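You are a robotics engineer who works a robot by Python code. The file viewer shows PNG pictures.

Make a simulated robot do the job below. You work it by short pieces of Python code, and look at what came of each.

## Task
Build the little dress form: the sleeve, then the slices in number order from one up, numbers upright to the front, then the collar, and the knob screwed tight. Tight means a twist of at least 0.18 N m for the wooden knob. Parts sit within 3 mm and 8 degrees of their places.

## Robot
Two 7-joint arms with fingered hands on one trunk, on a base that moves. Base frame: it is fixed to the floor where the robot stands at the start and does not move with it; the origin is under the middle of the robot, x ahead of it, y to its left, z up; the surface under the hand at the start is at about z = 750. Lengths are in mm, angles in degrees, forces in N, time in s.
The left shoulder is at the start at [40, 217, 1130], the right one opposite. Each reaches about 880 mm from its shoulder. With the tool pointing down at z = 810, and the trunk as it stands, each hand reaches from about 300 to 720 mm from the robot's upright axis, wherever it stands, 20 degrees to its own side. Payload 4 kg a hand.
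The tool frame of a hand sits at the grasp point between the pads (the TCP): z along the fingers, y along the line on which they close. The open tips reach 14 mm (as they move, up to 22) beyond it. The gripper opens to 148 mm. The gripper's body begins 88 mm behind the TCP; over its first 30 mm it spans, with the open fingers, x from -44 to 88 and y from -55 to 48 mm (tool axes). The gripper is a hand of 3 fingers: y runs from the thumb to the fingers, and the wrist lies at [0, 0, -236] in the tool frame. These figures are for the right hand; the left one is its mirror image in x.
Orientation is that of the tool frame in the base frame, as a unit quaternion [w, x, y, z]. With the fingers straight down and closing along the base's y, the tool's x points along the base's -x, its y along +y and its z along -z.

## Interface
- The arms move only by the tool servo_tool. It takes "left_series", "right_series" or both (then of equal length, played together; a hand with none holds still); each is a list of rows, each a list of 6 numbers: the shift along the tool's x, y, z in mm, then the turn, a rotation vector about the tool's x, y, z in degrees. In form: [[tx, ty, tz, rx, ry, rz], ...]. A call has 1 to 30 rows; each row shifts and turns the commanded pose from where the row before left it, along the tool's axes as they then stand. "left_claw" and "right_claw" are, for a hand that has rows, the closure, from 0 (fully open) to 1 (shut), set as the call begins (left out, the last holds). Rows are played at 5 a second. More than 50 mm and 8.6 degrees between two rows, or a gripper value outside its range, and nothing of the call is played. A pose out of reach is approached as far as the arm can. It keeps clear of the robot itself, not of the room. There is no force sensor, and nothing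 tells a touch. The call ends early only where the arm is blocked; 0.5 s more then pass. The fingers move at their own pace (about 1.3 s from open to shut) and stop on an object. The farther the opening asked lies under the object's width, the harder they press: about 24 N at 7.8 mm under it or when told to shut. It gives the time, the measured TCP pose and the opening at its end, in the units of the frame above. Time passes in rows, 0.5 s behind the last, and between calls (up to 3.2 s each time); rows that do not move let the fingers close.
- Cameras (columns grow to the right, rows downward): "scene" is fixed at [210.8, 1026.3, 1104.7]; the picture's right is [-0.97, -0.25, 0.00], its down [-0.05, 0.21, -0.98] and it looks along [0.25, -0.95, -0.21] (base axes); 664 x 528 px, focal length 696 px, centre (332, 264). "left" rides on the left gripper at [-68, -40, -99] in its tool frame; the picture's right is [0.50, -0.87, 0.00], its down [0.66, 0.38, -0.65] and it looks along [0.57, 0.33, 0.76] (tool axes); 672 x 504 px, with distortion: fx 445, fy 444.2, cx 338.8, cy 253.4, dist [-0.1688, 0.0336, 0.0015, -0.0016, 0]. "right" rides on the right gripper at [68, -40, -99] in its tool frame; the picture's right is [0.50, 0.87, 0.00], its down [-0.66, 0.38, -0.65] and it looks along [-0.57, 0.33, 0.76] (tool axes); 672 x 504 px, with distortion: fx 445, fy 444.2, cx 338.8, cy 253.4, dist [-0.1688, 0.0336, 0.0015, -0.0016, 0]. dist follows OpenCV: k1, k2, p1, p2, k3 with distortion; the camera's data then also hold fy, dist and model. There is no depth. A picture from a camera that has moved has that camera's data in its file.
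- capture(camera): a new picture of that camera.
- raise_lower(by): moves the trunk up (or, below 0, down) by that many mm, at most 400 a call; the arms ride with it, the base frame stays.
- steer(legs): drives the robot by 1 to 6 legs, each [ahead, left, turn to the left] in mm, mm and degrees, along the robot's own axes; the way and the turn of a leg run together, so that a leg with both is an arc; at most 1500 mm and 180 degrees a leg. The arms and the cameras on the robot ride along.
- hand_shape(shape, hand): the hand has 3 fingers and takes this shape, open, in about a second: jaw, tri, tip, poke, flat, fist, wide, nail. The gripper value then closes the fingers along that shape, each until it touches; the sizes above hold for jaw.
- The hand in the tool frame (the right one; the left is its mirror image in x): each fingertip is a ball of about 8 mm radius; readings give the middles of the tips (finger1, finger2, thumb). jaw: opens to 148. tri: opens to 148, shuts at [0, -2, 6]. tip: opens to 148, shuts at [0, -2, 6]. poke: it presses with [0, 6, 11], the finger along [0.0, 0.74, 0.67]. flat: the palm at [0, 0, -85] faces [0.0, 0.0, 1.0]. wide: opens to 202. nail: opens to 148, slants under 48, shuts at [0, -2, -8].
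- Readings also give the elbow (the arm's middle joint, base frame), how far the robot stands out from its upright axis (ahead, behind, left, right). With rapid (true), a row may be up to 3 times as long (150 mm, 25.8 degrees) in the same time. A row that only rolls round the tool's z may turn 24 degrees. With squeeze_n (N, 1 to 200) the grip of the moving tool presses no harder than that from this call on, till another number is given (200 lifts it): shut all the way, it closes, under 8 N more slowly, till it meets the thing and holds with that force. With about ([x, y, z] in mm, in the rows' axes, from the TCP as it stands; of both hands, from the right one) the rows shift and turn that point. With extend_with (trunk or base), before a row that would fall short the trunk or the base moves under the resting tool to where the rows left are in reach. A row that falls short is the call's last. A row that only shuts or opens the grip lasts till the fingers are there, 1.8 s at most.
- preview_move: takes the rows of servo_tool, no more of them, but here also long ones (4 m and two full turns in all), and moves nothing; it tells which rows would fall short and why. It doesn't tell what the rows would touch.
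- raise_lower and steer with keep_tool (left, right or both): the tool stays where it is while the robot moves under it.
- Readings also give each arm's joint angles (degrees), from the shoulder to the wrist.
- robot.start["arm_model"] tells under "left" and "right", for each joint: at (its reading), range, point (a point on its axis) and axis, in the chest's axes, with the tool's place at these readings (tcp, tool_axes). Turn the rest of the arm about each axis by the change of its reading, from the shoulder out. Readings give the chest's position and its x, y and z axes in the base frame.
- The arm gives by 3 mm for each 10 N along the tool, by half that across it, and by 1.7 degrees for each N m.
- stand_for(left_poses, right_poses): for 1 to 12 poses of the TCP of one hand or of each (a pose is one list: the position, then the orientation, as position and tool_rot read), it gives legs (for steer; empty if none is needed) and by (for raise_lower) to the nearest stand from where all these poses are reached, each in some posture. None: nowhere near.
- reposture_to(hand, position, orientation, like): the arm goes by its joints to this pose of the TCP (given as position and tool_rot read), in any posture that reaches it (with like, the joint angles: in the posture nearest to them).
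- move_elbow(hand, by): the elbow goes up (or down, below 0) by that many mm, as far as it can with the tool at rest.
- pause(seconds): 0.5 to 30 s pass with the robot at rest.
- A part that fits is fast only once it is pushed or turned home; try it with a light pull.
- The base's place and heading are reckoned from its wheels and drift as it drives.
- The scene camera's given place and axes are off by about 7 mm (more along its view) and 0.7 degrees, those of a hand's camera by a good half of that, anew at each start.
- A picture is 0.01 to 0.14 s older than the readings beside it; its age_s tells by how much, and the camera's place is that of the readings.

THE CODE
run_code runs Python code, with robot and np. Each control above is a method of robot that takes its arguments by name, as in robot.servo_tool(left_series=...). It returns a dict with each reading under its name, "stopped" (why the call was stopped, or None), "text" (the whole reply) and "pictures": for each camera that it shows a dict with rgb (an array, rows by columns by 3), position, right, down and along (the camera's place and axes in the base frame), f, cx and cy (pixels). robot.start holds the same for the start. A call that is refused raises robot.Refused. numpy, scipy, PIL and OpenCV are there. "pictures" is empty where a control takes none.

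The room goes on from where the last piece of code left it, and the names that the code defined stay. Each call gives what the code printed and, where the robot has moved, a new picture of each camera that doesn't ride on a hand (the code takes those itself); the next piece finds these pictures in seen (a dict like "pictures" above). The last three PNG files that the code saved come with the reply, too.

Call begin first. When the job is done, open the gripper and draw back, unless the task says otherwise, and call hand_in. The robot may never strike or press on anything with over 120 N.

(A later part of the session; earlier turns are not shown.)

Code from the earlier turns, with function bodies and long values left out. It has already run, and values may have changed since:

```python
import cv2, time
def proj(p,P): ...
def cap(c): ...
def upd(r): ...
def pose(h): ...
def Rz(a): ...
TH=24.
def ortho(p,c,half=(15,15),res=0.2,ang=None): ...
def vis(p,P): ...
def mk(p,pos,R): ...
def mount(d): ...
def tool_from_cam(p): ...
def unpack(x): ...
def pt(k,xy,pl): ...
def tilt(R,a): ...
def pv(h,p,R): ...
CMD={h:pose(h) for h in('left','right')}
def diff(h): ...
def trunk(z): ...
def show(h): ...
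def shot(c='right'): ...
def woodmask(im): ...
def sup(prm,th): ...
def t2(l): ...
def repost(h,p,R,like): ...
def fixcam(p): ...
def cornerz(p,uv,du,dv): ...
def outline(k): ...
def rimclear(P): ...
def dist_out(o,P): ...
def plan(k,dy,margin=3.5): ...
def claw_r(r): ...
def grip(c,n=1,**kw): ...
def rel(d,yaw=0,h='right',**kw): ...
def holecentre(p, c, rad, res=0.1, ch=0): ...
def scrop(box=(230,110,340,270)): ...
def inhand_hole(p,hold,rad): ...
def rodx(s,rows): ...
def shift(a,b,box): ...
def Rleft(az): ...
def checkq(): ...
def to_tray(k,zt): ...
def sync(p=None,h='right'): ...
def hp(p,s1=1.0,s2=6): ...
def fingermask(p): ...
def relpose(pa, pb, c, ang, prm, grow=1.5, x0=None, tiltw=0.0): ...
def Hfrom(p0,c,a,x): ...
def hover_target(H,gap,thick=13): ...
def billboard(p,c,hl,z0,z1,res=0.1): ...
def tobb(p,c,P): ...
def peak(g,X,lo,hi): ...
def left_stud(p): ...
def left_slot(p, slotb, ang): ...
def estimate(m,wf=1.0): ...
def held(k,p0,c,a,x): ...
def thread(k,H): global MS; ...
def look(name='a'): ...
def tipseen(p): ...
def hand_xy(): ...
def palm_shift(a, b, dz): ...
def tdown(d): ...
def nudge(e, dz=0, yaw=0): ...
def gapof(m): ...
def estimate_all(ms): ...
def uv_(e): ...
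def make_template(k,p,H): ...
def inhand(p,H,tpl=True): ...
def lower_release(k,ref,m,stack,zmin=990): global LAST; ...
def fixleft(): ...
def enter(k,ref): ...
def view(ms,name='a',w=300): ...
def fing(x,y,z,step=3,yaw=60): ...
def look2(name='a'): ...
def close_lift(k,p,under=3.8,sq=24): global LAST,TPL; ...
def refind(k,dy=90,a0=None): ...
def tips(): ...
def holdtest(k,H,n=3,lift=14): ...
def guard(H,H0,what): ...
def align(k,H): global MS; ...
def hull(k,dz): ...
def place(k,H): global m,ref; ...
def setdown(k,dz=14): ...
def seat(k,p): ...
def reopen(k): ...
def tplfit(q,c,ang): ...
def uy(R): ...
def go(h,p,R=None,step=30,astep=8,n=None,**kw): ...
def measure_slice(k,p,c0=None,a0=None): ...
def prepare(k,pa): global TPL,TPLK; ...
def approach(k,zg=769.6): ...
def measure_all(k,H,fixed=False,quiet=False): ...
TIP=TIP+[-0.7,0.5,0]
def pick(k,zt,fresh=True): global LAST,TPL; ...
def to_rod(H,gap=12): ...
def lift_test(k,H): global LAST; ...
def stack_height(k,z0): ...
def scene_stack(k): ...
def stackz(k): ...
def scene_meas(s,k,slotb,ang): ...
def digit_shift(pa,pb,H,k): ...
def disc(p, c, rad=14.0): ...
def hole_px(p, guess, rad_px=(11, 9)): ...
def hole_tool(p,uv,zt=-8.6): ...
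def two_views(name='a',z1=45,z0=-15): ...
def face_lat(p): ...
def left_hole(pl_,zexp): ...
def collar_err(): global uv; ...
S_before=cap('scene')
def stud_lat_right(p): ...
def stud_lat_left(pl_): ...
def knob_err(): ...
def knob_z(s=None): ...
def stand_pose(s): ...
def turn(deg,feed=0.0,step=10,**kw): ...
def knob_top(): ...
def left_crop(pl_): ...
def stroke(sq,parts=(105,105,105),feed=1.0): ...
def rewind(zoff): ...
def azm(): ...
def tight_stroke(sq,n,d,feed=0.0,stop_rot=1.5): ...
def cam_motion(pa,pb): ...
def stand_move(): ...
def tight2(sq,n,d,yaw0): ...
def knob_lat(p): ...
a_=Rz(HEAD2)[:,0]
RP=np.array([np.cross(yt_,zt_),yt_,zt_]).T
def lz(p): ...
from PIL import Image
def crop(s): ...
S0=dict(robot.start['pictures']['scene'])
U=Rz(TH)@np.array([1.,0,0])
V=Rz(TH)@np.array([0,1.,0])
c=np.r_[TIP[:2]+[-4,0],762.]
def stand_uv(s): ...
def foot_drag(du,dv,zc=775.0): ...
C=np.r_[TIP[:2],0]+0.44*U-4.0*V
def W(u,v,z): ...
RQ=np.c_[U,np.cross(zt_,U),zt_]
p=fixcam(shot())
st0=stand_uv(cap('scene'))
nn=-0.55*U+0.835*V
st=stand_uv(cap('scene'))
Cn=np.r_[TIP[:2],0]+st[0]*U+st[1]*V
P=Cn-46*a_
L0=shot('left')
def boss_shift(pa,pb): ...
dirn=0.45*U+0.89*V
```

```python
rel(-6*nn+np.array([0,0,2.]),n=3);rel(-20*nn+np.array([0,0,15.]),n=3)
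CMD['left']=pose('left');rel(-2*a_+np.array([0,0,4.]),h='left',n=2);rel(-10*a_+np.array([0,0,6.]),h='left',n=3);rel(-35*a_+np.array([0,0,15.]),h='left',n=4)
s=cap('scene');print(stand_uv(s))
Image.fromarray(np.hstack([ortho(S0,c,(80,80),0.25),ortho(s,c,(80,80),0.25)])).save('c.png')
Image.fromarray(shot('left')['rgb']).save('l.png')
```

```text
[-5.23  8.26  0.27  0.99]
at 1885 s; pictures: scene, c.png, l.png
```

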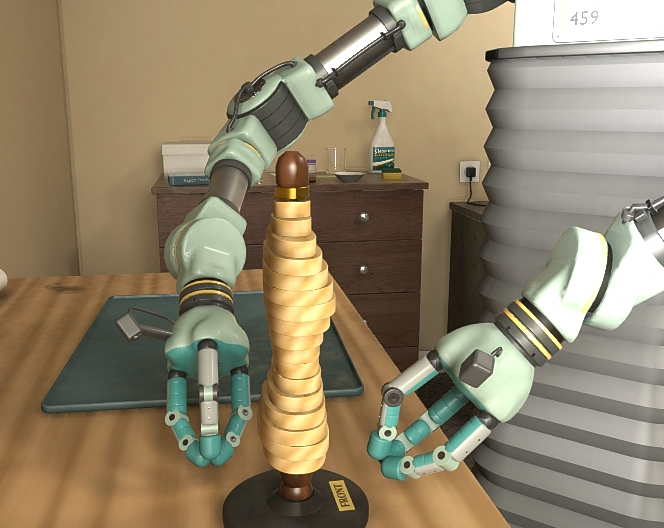

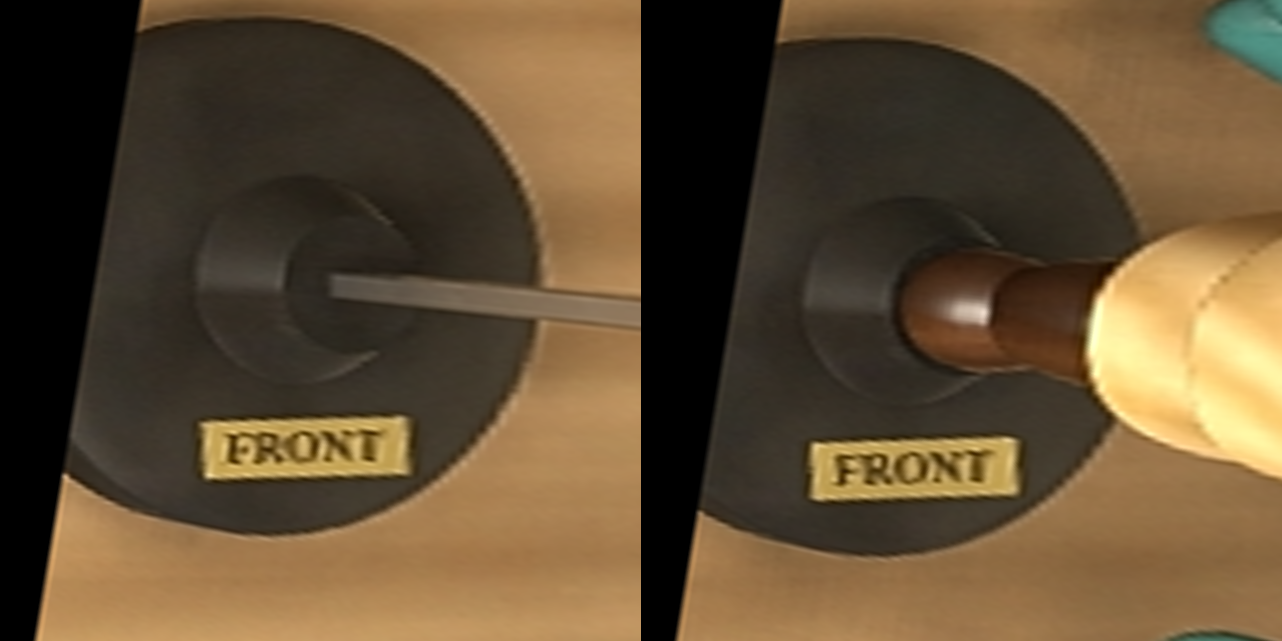

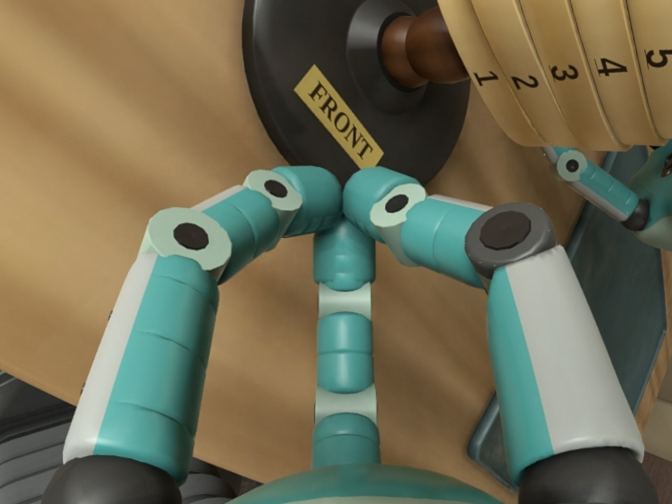

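```python
rel(-40*V+np.array([0,0,40.]),step=20)
sA=cap('scene');st=stand_uv(sA);print(st)
Cn=np.r_[TIP[:2],0]+st[0]*U+st[1]*V;dpush=-(st[0]*U+st[1]*V);D=np.linalg.norm(dpush);dpush/=D
def px_shift(sa,sb):
    T=sa['rgb'][152:232,270:316];r=cv2.matchTemplate(sb['rgb'][142:242,250:336],T,cv2.TM_CCOEFF_NORMED);_,m,_,(x,y)=cv2.minMaxLoc(r)
    a,b,c_=r[y,x-1:x+2];return x-20+0.5*(a-c_)/(a-2*b+c_),m
tg=(proj(sA,np.array([np.r_[TIP[:2],1040.]]))-proj(sA,np.array([np.r_[Cn[:2],1040.]])))[0,0];print('target px',tg,'D',D)
off=5*RP[:,0]+1.7*a_
def at(r,z): q=Cn-dpush*r-off;return np.r_[q[:2],z]
CMD['left']=pose('left')
go('left',at(95,805),RP,step=15);go('left',at(82,780),RP,step=8);go('left',at(80,767),RP,step=3)
print(pose('left')[0]-CMD['left'][0],px_shift(sA,cap('scene')))
for i in range(18):
    try: rel(1.2*dpush,h='left',n=1)
    except RuntimeError: print('stopped');break
    x,m=px_shift(sA,cap('scene'));q=pose('left')[0];lag=CMD['left'][0]-q;print(i,'r %.1f'%(-(q+off-Cn)@dpush),'lag',lag@Rz(TH),'px %.2f %.2f'%(x,m))
    if x<tg*0.85 or np.linalg.norm(lag)>6 or m<0.6: break
Image.fromarray(shot('left')['rgb']).save('l0.png')
rel(-8*dpush+np.array([0,0,2.]),h='left',n=3);rel(-15*dpush+np.array([0,0,25.]),h='left',n=3);rel(-50*a_+np.array([0,0,30.]),h='left',n=4)
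s=cap('scene');print(stand_uv(s))
Image.fromarray(np.hstack([ortho(S0,c,(80,80),0.25),ortho(s,c,(80,80),0.25)])).save('c.png')
```

```text
[-5.23  8.25  0.26  0.99]
target px -7.358449007650961 D 9.76997228538611
[ 1.92  1.54 -0.3 ] (np.float32(-0.004787424), 0.999583899974823)
0 r 79.5 lag [-1.63 -1.9   0.7 ] px -0.01 1.00
1 r 79.0 lag [-1.19 -2.39  0.7 ] px -0.01 1.00
2 r 77.4 lag [-1.81 -2.29  0.2 ] px -0.01 1.00
3 r 75.3 lag [-1.62 -1.14 -1.  ] px -0.01 1.00
4 r 75.0 lag [-1.08 -1.88 -1.1 ] px -0.01 1.00
5 r 73.7 lag [-1.12 -1.72 -2.1 ] px -0.01 1.00
6 r 73.1 lag [-1.16 -2.54 -1.4 ] px -0.01 1.00
7 r 71.8 lag [-0.76 -2.13 -1.8 ] px -0.01 1.00
8 r 71.7 lag [-0.07 -3.05 -1.9 ] px -0.01 1.00
9 r 70.9 lag [-1.26 -4.24 -0.1 ] px -0.01 1.00
10 r 70.5 lag [-0.9  -4.91  0.  ] px -0.01 1.00
11 r 69.6 lag [-0.39 -4.99 -0.5 ] px -0.02 1.00
12 r 69.5 lag [ 0.2  -5.87 -0.8 ] px -0.03 1.00
13 r 69.6 lag [ 0.72 -7.16 -1.7 ] px -0.04 1.00
[-5.16  8.19  0.22  0.99]
at 1904 s; pictures: scene, l0.png, c.png
```

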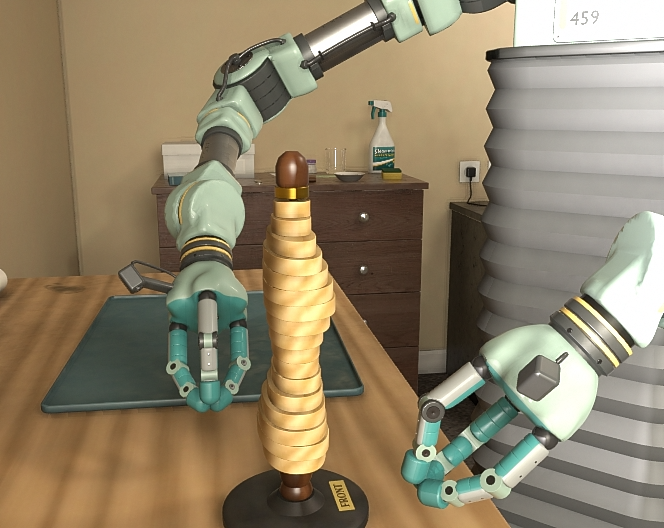

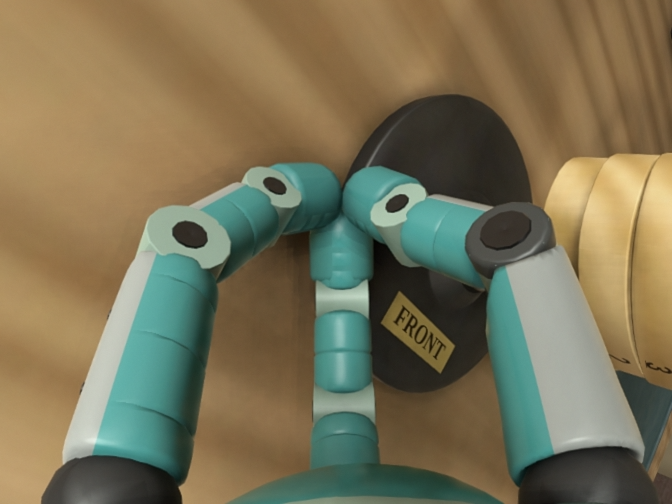

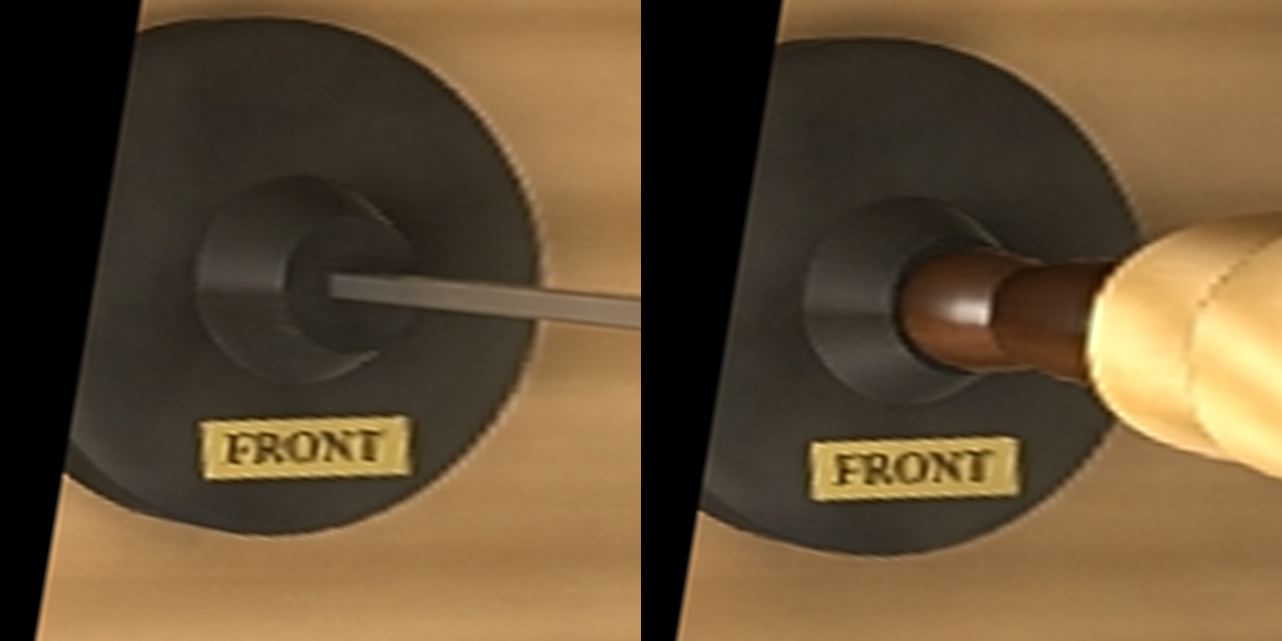

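```python
sA=cap('scene');st=stand_uv(sA)
CMD['left']=pose('left')
go('left',at(95,805),RP,step=15);go('left',at(80,780),RP,step=8);go('left',at(78,770),RP,step=3)
qs=[pose('left')[0]]
for k in range(3): rel([0,0,-0.01],h='left',n=1);qs.append(pose('left')[0])
e=np.mean(qs,0)-CMD['left'][0];print('offset',e)
go('left',at(77,765.3)-e,RP,step=2);print(pose('left')[0]-at(77,765.3))
for i in range(18):
    try: rel(1.2*dpush+np.array([0,0,0.08]),h='left',n=1)
    except RuntimeError: print('stopped');break
    x,m=px_shift(sA,cap('scene'));q=pose('left')[0];lag=CMD['left'][0]+e-q;print(i,'r %.1f z %.1f'%(-(q+off-Cn)@dpush,q[2]),'lag',lag@Rz(TH),'px %.2f %.2f'%(x,m))
    if x<tg*0.85 or np.linalg.norm(lag)>7 or m<0.6: break
Image.fromarray(shot('left')['rgb']).save('l0.png');Image.fromarray(cv2.resize(cap('scene')['rgb'][380:528,200:450],None,fx=4,fy=4,interpolation=cv2.INTER_CUBIC)).save('s0.png')
rel(-8*dpush+np.array([0,0,2.]),h='left',n=3);rel(-15*dpush+np.array([0,0,25.]),h='left',n=3);rel(-50*a_+np.array([0,0,30.]),h='left',n=4)
s=cap('scene');print(stand_uv(s))
```

```text
offset [-2.35 -2.98  0.03]
[ 0.42  1.6  -0.6 ]
0 r 76.3 z 767.1 lag [-2.2  -1.94 -1.72] px -0.01 1.00
1 r 75.7 z 767.5 lag [-1.76 -2.42 -2.04] px -0.01 1.00
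2 r 75.0 z 766.2 lag [-1.06 -2.58 -0.66] px -0.01 1.00
3 r 73.7 z 765.8 lag [-1.62 -2.85 -0.18] px -0.02 1.00
4 r 72.8 z 765.8 lag [-1.24 -2.98 -0.1 ] px -0.02 1.00
5 r 72.9 z 765.8 lag [-0.51 -4.03 -0.02] px -0.02 1.00
6 r 72.2 z 765.8 lag [-0.12 -4.38  0.06] px -0.03 1.00
7 r 71.9 z 764.7 lag [-0.62 -5.76  1.24] px -0.04 1.00
8 r 71.8 z 764.8 lag [ 0.27 -6.45  1.22] px -0.04 1.00
9 r 72.0 z 764.7 lag [ 0.49 -7.93  1.4 ] px -0.06 1.00
[-5.11  8.14  0.23  0.99]
at 1921 s; pictures: scene, l0.png, s0.png
```

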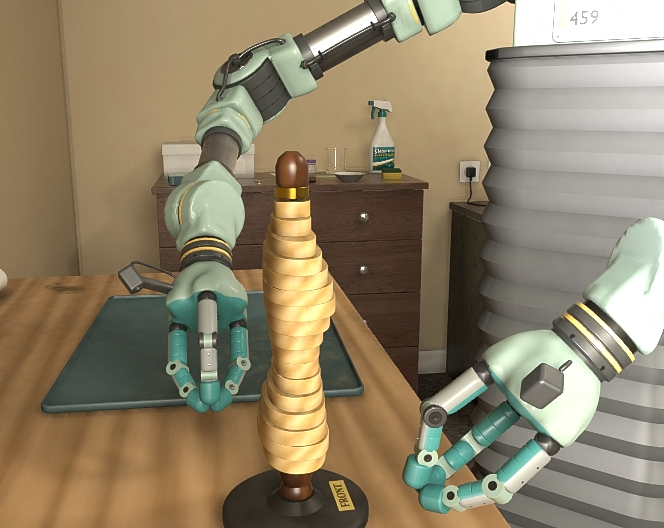

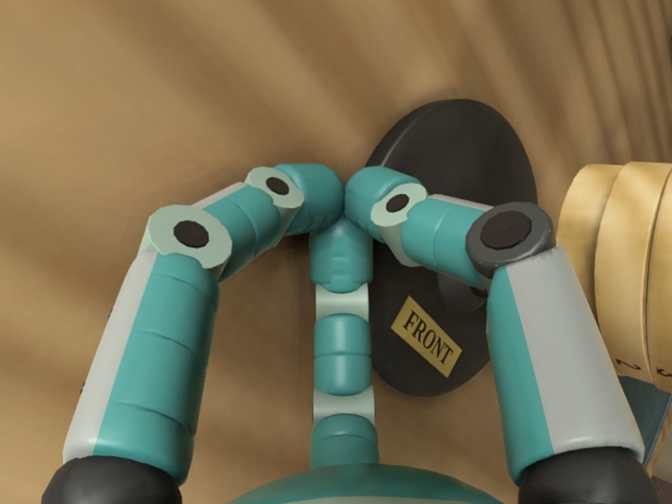

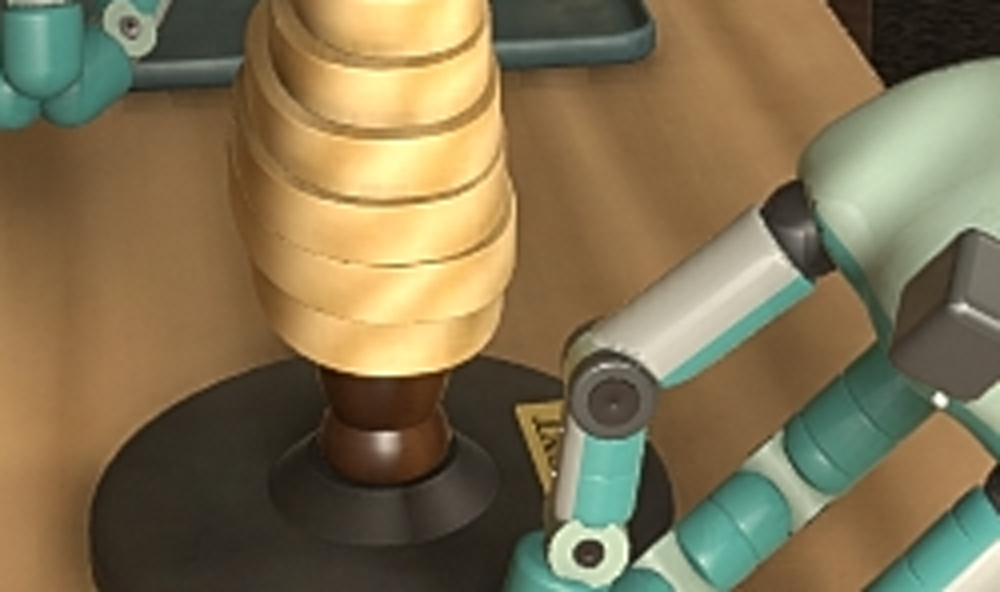

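```python
sA=cap('scene');st=stand_uv(sA)
CMD['left']=pose('left')
go('left',at(95,805),RP,step=15);go('left',at(86,780),RP,step=8);go('left',at(84,768),RP,step=3)
go('left',at(77,765.8),RP,step=2)
qs=[pose('left')[0]]
for k in range(3): rel([0,0,-0.01],h='left',n=1);qs.append(pose('left')[0])
e=np.mean(qs,0)-CMD['left'][0];print('offset',e,'r',-(np.mean(qs,0)+off-Cn)@dpush,np.mean(qs,0))
for i in range(22):
    try: rel(1.2*dpush+np.array([0,0,0.25 if 4<=i<12 else 0]),h='left',n=1)
    except RuntimeError: print('stopped');break
    x,m=px_shift(sA,cap('scene'));q=pose('left')[0];lag=CMD['left'][0]+e-q;print(i,'r %.1f z %.1f'%(-(q+off-Cn)@dpush,q[2]),'lag',lag@Rz(TH),'px %.2f %.2f'%(x,m))
    if x<tg*0.8 or np.linalg.norm(lag)>8.5 or m<0.6: break
Image.fromarray(shot('right')['rgb']).save('r0.png')
rel(-9*dpush+np.array([0,0,1.]),h='left',n=4);rel(-15*dpush+np.array([0,0,25.]),h='left',n=3);rel(-50*a_+np.array([0,0,30.]),h='left',n=4)
s=cap('scene');print(stand_uv(s))
```

```text
offset [ 0.24  1.47 -0.97] r 77.61402895598988 [315.52 523.98 764.8 ]
0 r 76.8 z 765.6 lag [ 1.09  0.18 -0.8 ] px -0.00 1.00
1 r 75.5 z 765.1 lag [ 1.23  0.49 -0.3 ] px -0.00 1.00
2 r 74.8 z 766.3 lag [ 1.44 -0.01 -1.5 ] px -0.00 1.00
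3 r 73.8 z 765.2 lag [ 0.38 -0.92 -0.4 ] px -0.01 1.00
4 r 73.5 z 765.3 lag [ 2.31 -0.75 -0.25] px -0.01 1.00
5 r 73.2 z 765.7 lag [ 3.03 -1.36 -0.4 ] px -0.01 1.00
6 r 72.9 z 765.6 lag [ 3.26 -2.3  -0.05] px -0.01 1.00
7 r 73.0 z 765.8 lag [ 4.   -3.36  0.  ] px -0.02 1.00
8 r 72.0 z 765.5 lag [ 2.8  -4.32  0.55] px -0.03 1.00
9 r 71.9 z 765.6 lag [ 3.53 -5.15  0.7 ] px -0.04 1.00
10 r 71.8 z 765.5 lag [ 4.21 -6.07  1.05] px -0.06 1.00
11 r 71.2 z 765.1 lag [ 4.52 -6.61  1.7 ] px -0.07 1.00
12 r 69.8 z 766.9 lag [ 4.04 -6.69 -0.1 ] px -2.40 0.96
13 r 69.5 z 766.7 lag [ 4.45 -7.49  0.1 ] px -2.23 0.96
[-3.48  5.77  0.32  0.99]
at 1942 s; pictures: scene, r0.png
```

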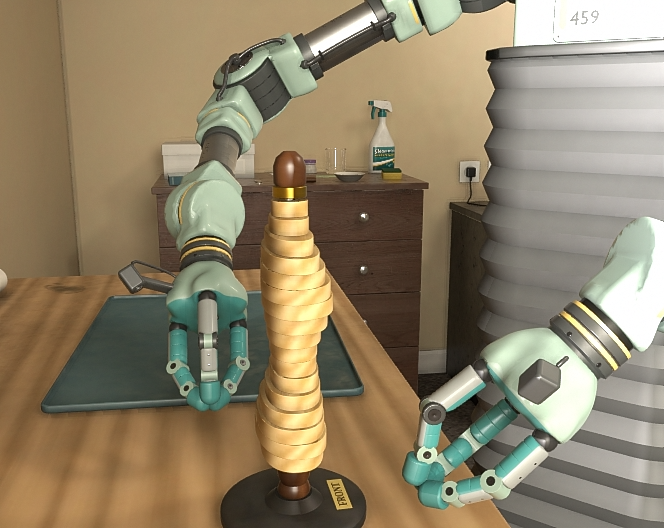

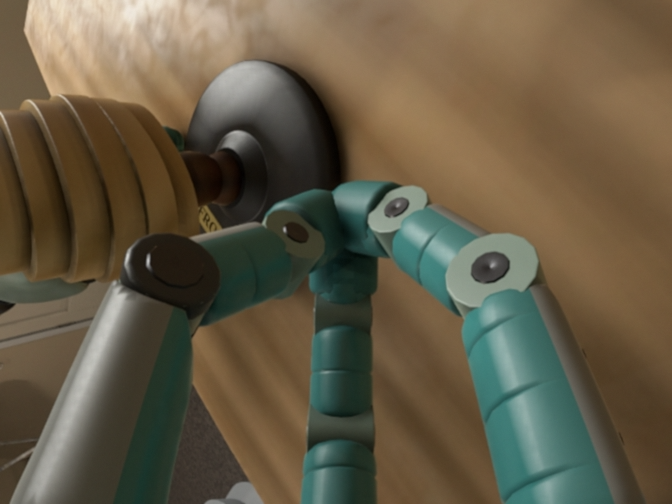

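```python
def left_push(lim=9.0):
    global Cn,dpush
    sA=cap('scene');st=stand_uv(sA)
    Cn=np.r_[TIP[:2],0]+st[0]*U+st[1]*V;dpush=-(st[0]*U+st[1]*V);D=np.linalg.norm(dpush);dpush/=D
    assert dpush@(0.53*U-0.85*V)>0.9
    tg=(proj(sA,np.array([np.r_[TIP[:2],1040.]]))-proj(sA,np.array([np.r_[Cn[:2],1040.]])))[0,0];print('target px',tg,'D',D)
    CMD['left']=pose('left')
    go('left',at(95,805),RP,step=15);go('left',at(86,780),RP,step=8);go('left',at(84,768),RP,step=3);go('left',at(77,765.8),RP,step=2)
    qs=[pose('left')[0]]
    for k in range(3): rel([0,0,-0.01],h='left',n=1);qs.append(pose('left')[0])
    e=np.mean(qs,0)-CMD['left'][0]
    for i in range(22):
        try: rel(1.2*dpush+np.array([0,0,0.3 if 4<=i<16 else 0]),h='left',n=1)
        except RuntimeError: print('stopped');break
        x,m=px_shift(sA,cap('scene'));q=pose('left')[0];lag=CMD['left'][0]+e-q
        if i>7: print(i,'r %.1f z %.1f'%(-(q+off-Cn)@dpush,q[2]),'lag',lag@Rz(TH),'px %.2f %.2f'%(x,m))
        if x<tg+1.2 or np.linalg.norm(lag)>lim or m<0.6: break
    rel(-10*dpush+np.array([0,0,-1.]),h='left',n=5);rel(-15*dpush+np.array([0,0,25.]),h='left',n=3);rel(-50*a_+np.array([0,0,30.]),h='left',n=4)
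    st=stand_uv(cap('scene'));print('stand',st);return st
st=left_push()
if np.hypot(*st[:2])>2.4: st=left_push()
```

```text
target px -4.9084724091807175 D 6.732038064743368
8 r 70.2 z 767.9 lag [ 1.59 -3.26  1.42] px -0.04 1.00
9 r 70.3 z 767.9 lag [ 2.43 -4.28  1.72] px -0.05 0.99
10 r 67.5 z 769.9 lag [ 0.12 -3.78  0.02] px -0.91 0.98
11 r 65.1 z 772.2 lag [-0.69 -2.86 -1.98] px -0.91 0.98
12 r 62.6 z 773.1 lag [-1.9  -2.09 -2.58] px -0.91 0.98
13 r 61.8 z 774.7 lag [-2.36 -2.85 -3.88] px -0.91 0.98
14 r 61.6 z 775.1 lag [-2.02 -3.76 -3.98] px -0.91 0.98
15 r 60.7 z 775.1 lag [-1.83 -4.04 -3.68] px -0.90 0.98
16 r 61.0 z 775.3 lag [-1.07 -5.24 -3.88] px -0.91 0.98
17 r 60.9 z 775.3 lag [-0.68 -6.28 -3.88] px -0.90 0.98
18 r 60.8 z 775.5 lag [-0.19 -7.36 -4.08] px -0.92 0.98
19 r 61.1 z 775.3 lag [ 0.57 -8.56 -3.88] px -0.92 0.98
stand [-2.86  4.76  0.1   0.98]
target px -4.040176149902663 D 5.553394772144242
8 r 71.8 z 766.5 lag [ 3.89 -3.63  0.62] px -0.04 0.99
9 r 71.7 z 766.5 lag [ 3.98 -4.86  0.92] px -0.06 0.99
10 r 71.8 z 766.7 lag [ 4.86 -5.79  1.02] px -0.08 0.99
11 r 71.8 z 766.7 lag [ 5.35 -6.87  1.32] px -0.09 0.99
12 r 69.0 z 766.4 lag [ 3.56 -6.17  1.92] px -3.94 0.97
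stand [-0.01  0.36  0.13  0.99]
at 1986 s; pictures: scene
```

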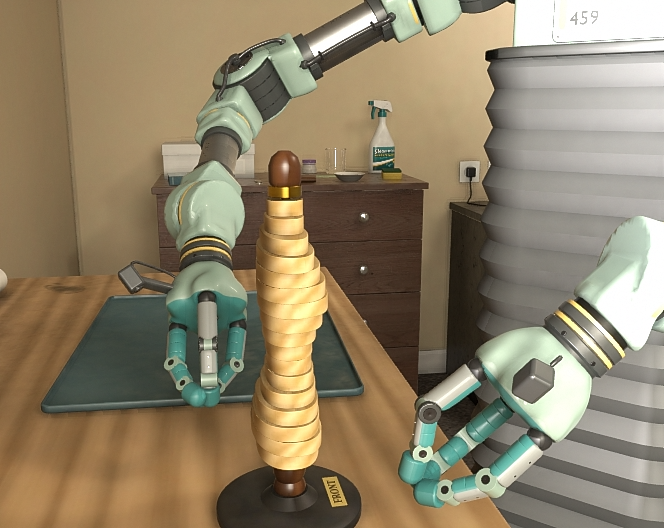

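```python
CMD['right']=pose('right');rel(-70*V+np.array([0,0,90.]),step=25)
grip(0.0,n=2,squeeze_n=200)
CMD['left']=pose('left');Cn=np.r_[TIP[:2],0]
go('left',np.r_[(Cn-150*a_)[:2],900],RP,step=20)
upd(robot.servo_tool(left_series=[[0]*6]*2,left_claw=0.0))
l1=shot('left')
go('left',np.r_[(Cn-150*a_)[:2],1010],RP,step=25)
l2=shot('left')
s=cap('scene');print(stand_uv(s));zt,im,_=knob_top();print('knob top',zt)
def cr(p): return cv2.resize(p['rgb'][140:528,215:365],None,fx=3,fy=3,interpolation=cv2.INTER_CUBIC)
Image.fromarray(np.hstack([cr(S_before),cr(s)])).save('c.png')
def bb(p,z0,z1):
    im,L,Z,n,d=billboard(p,np.r_[(Cn-22*a_)[:2],0],70,z0,z1,res=0.25);return im.clip(0,255).astype(np.uint8)
Image.fromarray(np.hstack([bb(l1,750,1090),bb(l2,750,1090)])).save('b.png')
Image.fromarray(np.hstack([l1['rgb'],l2['rgb']])).save('l.png')
```

```text
[-0.03  0.34  0.13  0.99]
knob top 19.31354113849008
at 1997 s; pictures: scene, c.png, b.png, l.png
```

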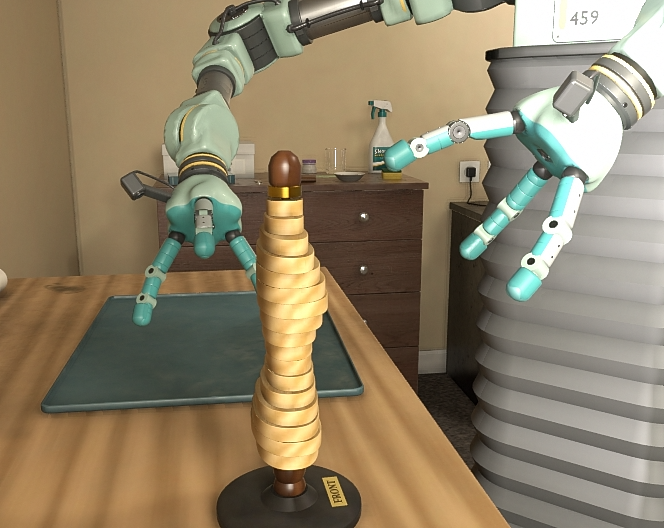

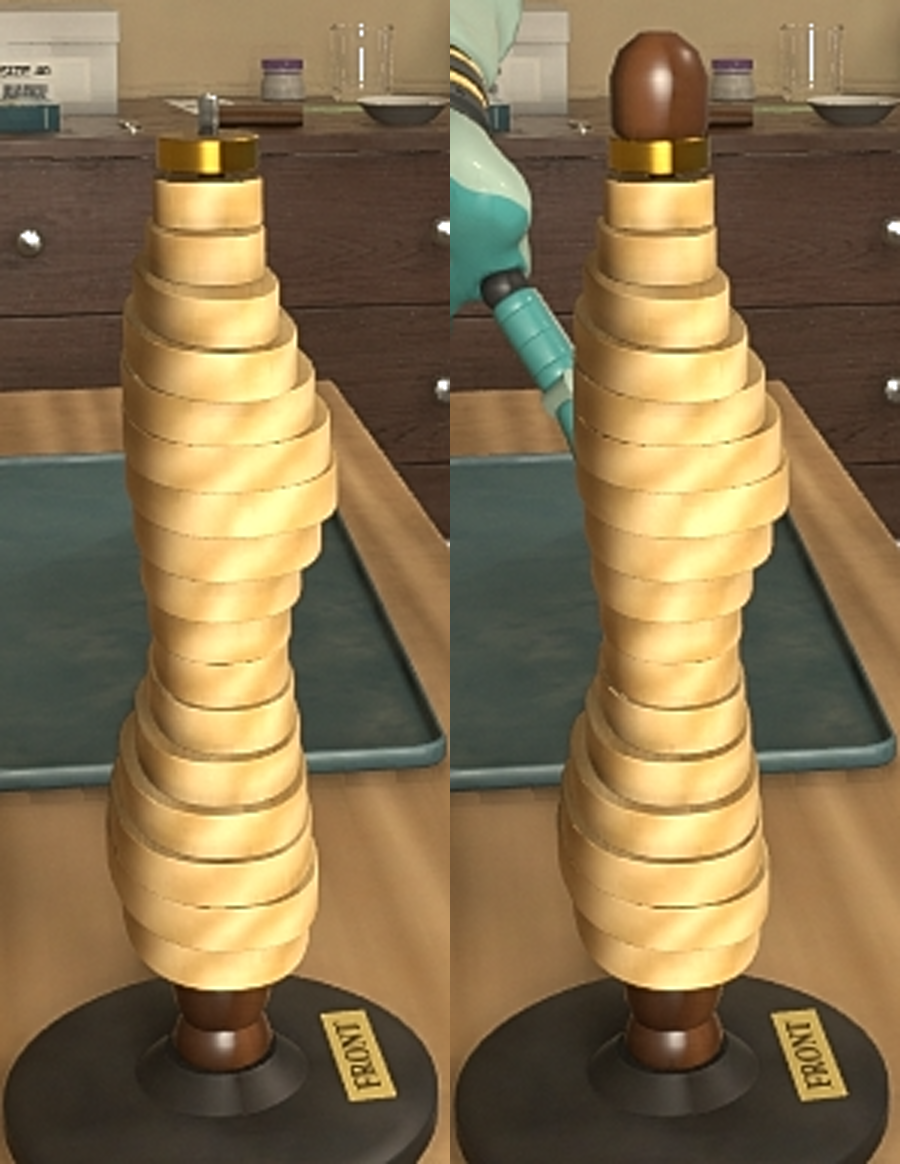

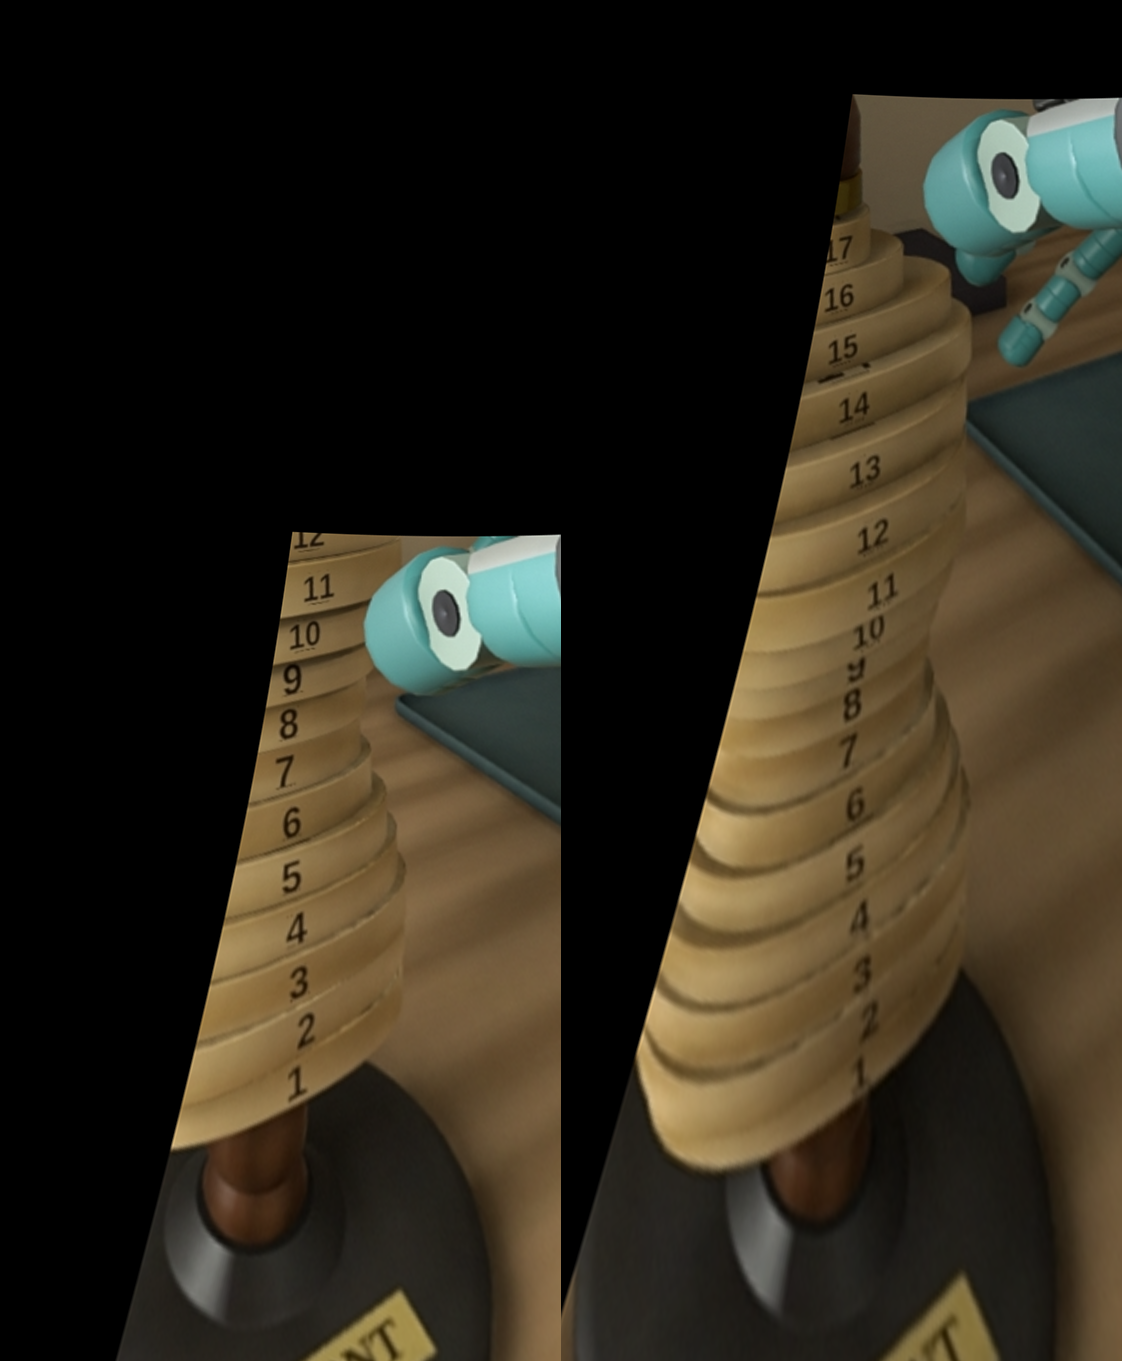

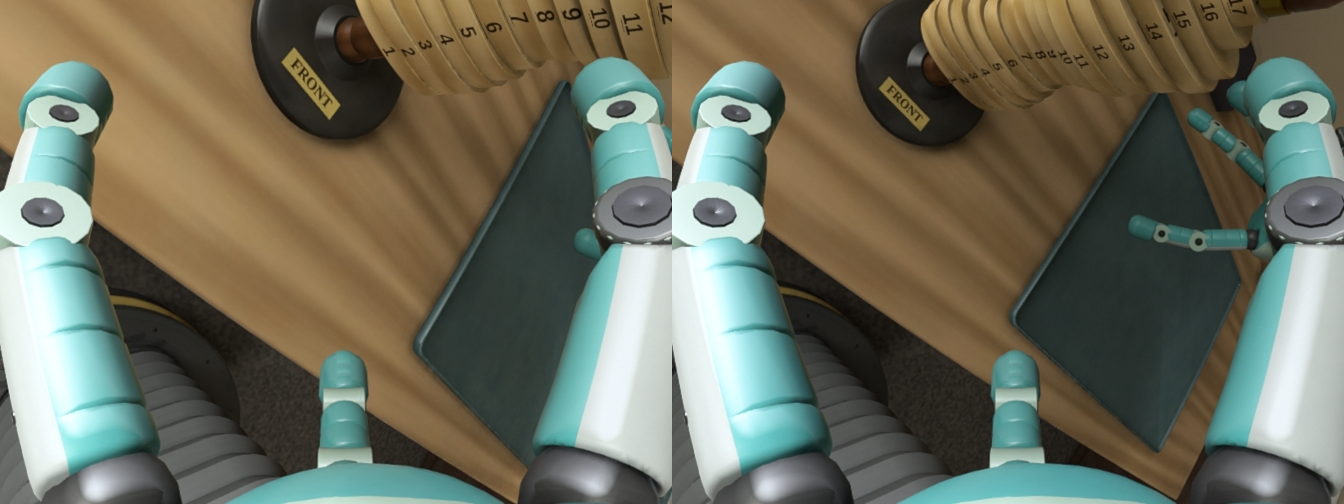

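```python
rel(-50*a_+30*V+np.array([0,0,20.]),h='left',step=20)
robot.pause(seconds=2)
s=cap('scene');print(stand_uv(s),knob_top()[0],pose('left')[0],pose('right')[0])
```

```text
[-0.03  0.34  0.13  0.99] 19.315562432322533 [ 188.5  436.  1030.3] [525.8 341.9 913.1]
at 2001 s; pictures: scene
```

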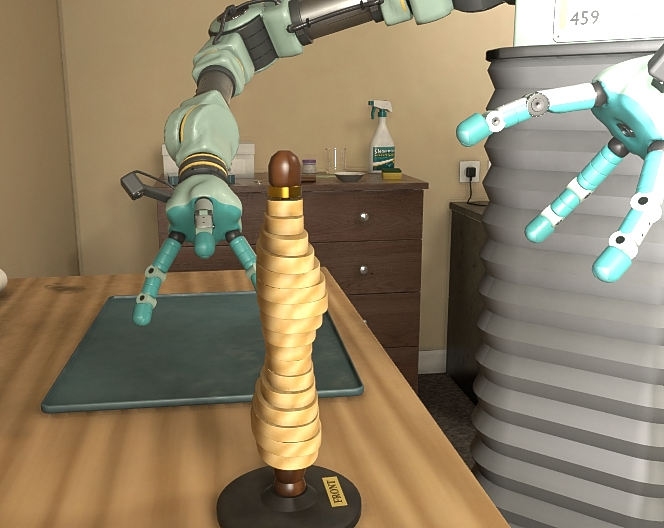

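```python
rel(-70*V+np.array([0,0,50.]),step=20)
s=cap('scene');print(stand_uv(s),knob_top()[0],pose('right')[0])
```

```text
[-0.03  0.33  0.12  0.99] 19.324607302030838 [556.7 277.5 963.5]
at 2003 s; pictures: scene
```

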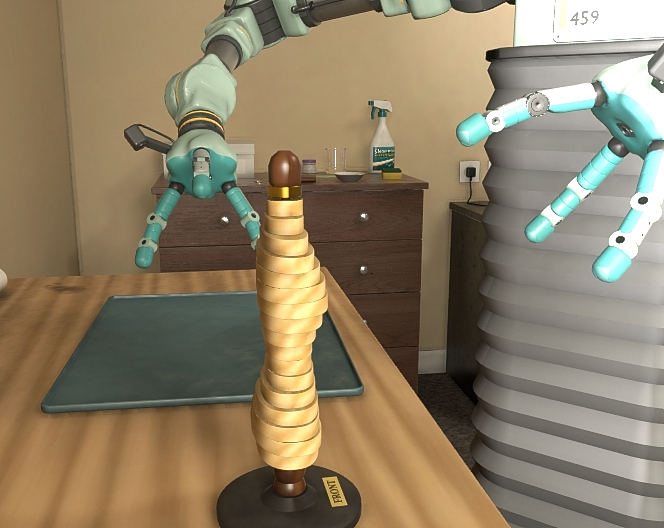

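Request:
hand_in()

```text
Handed in.
```

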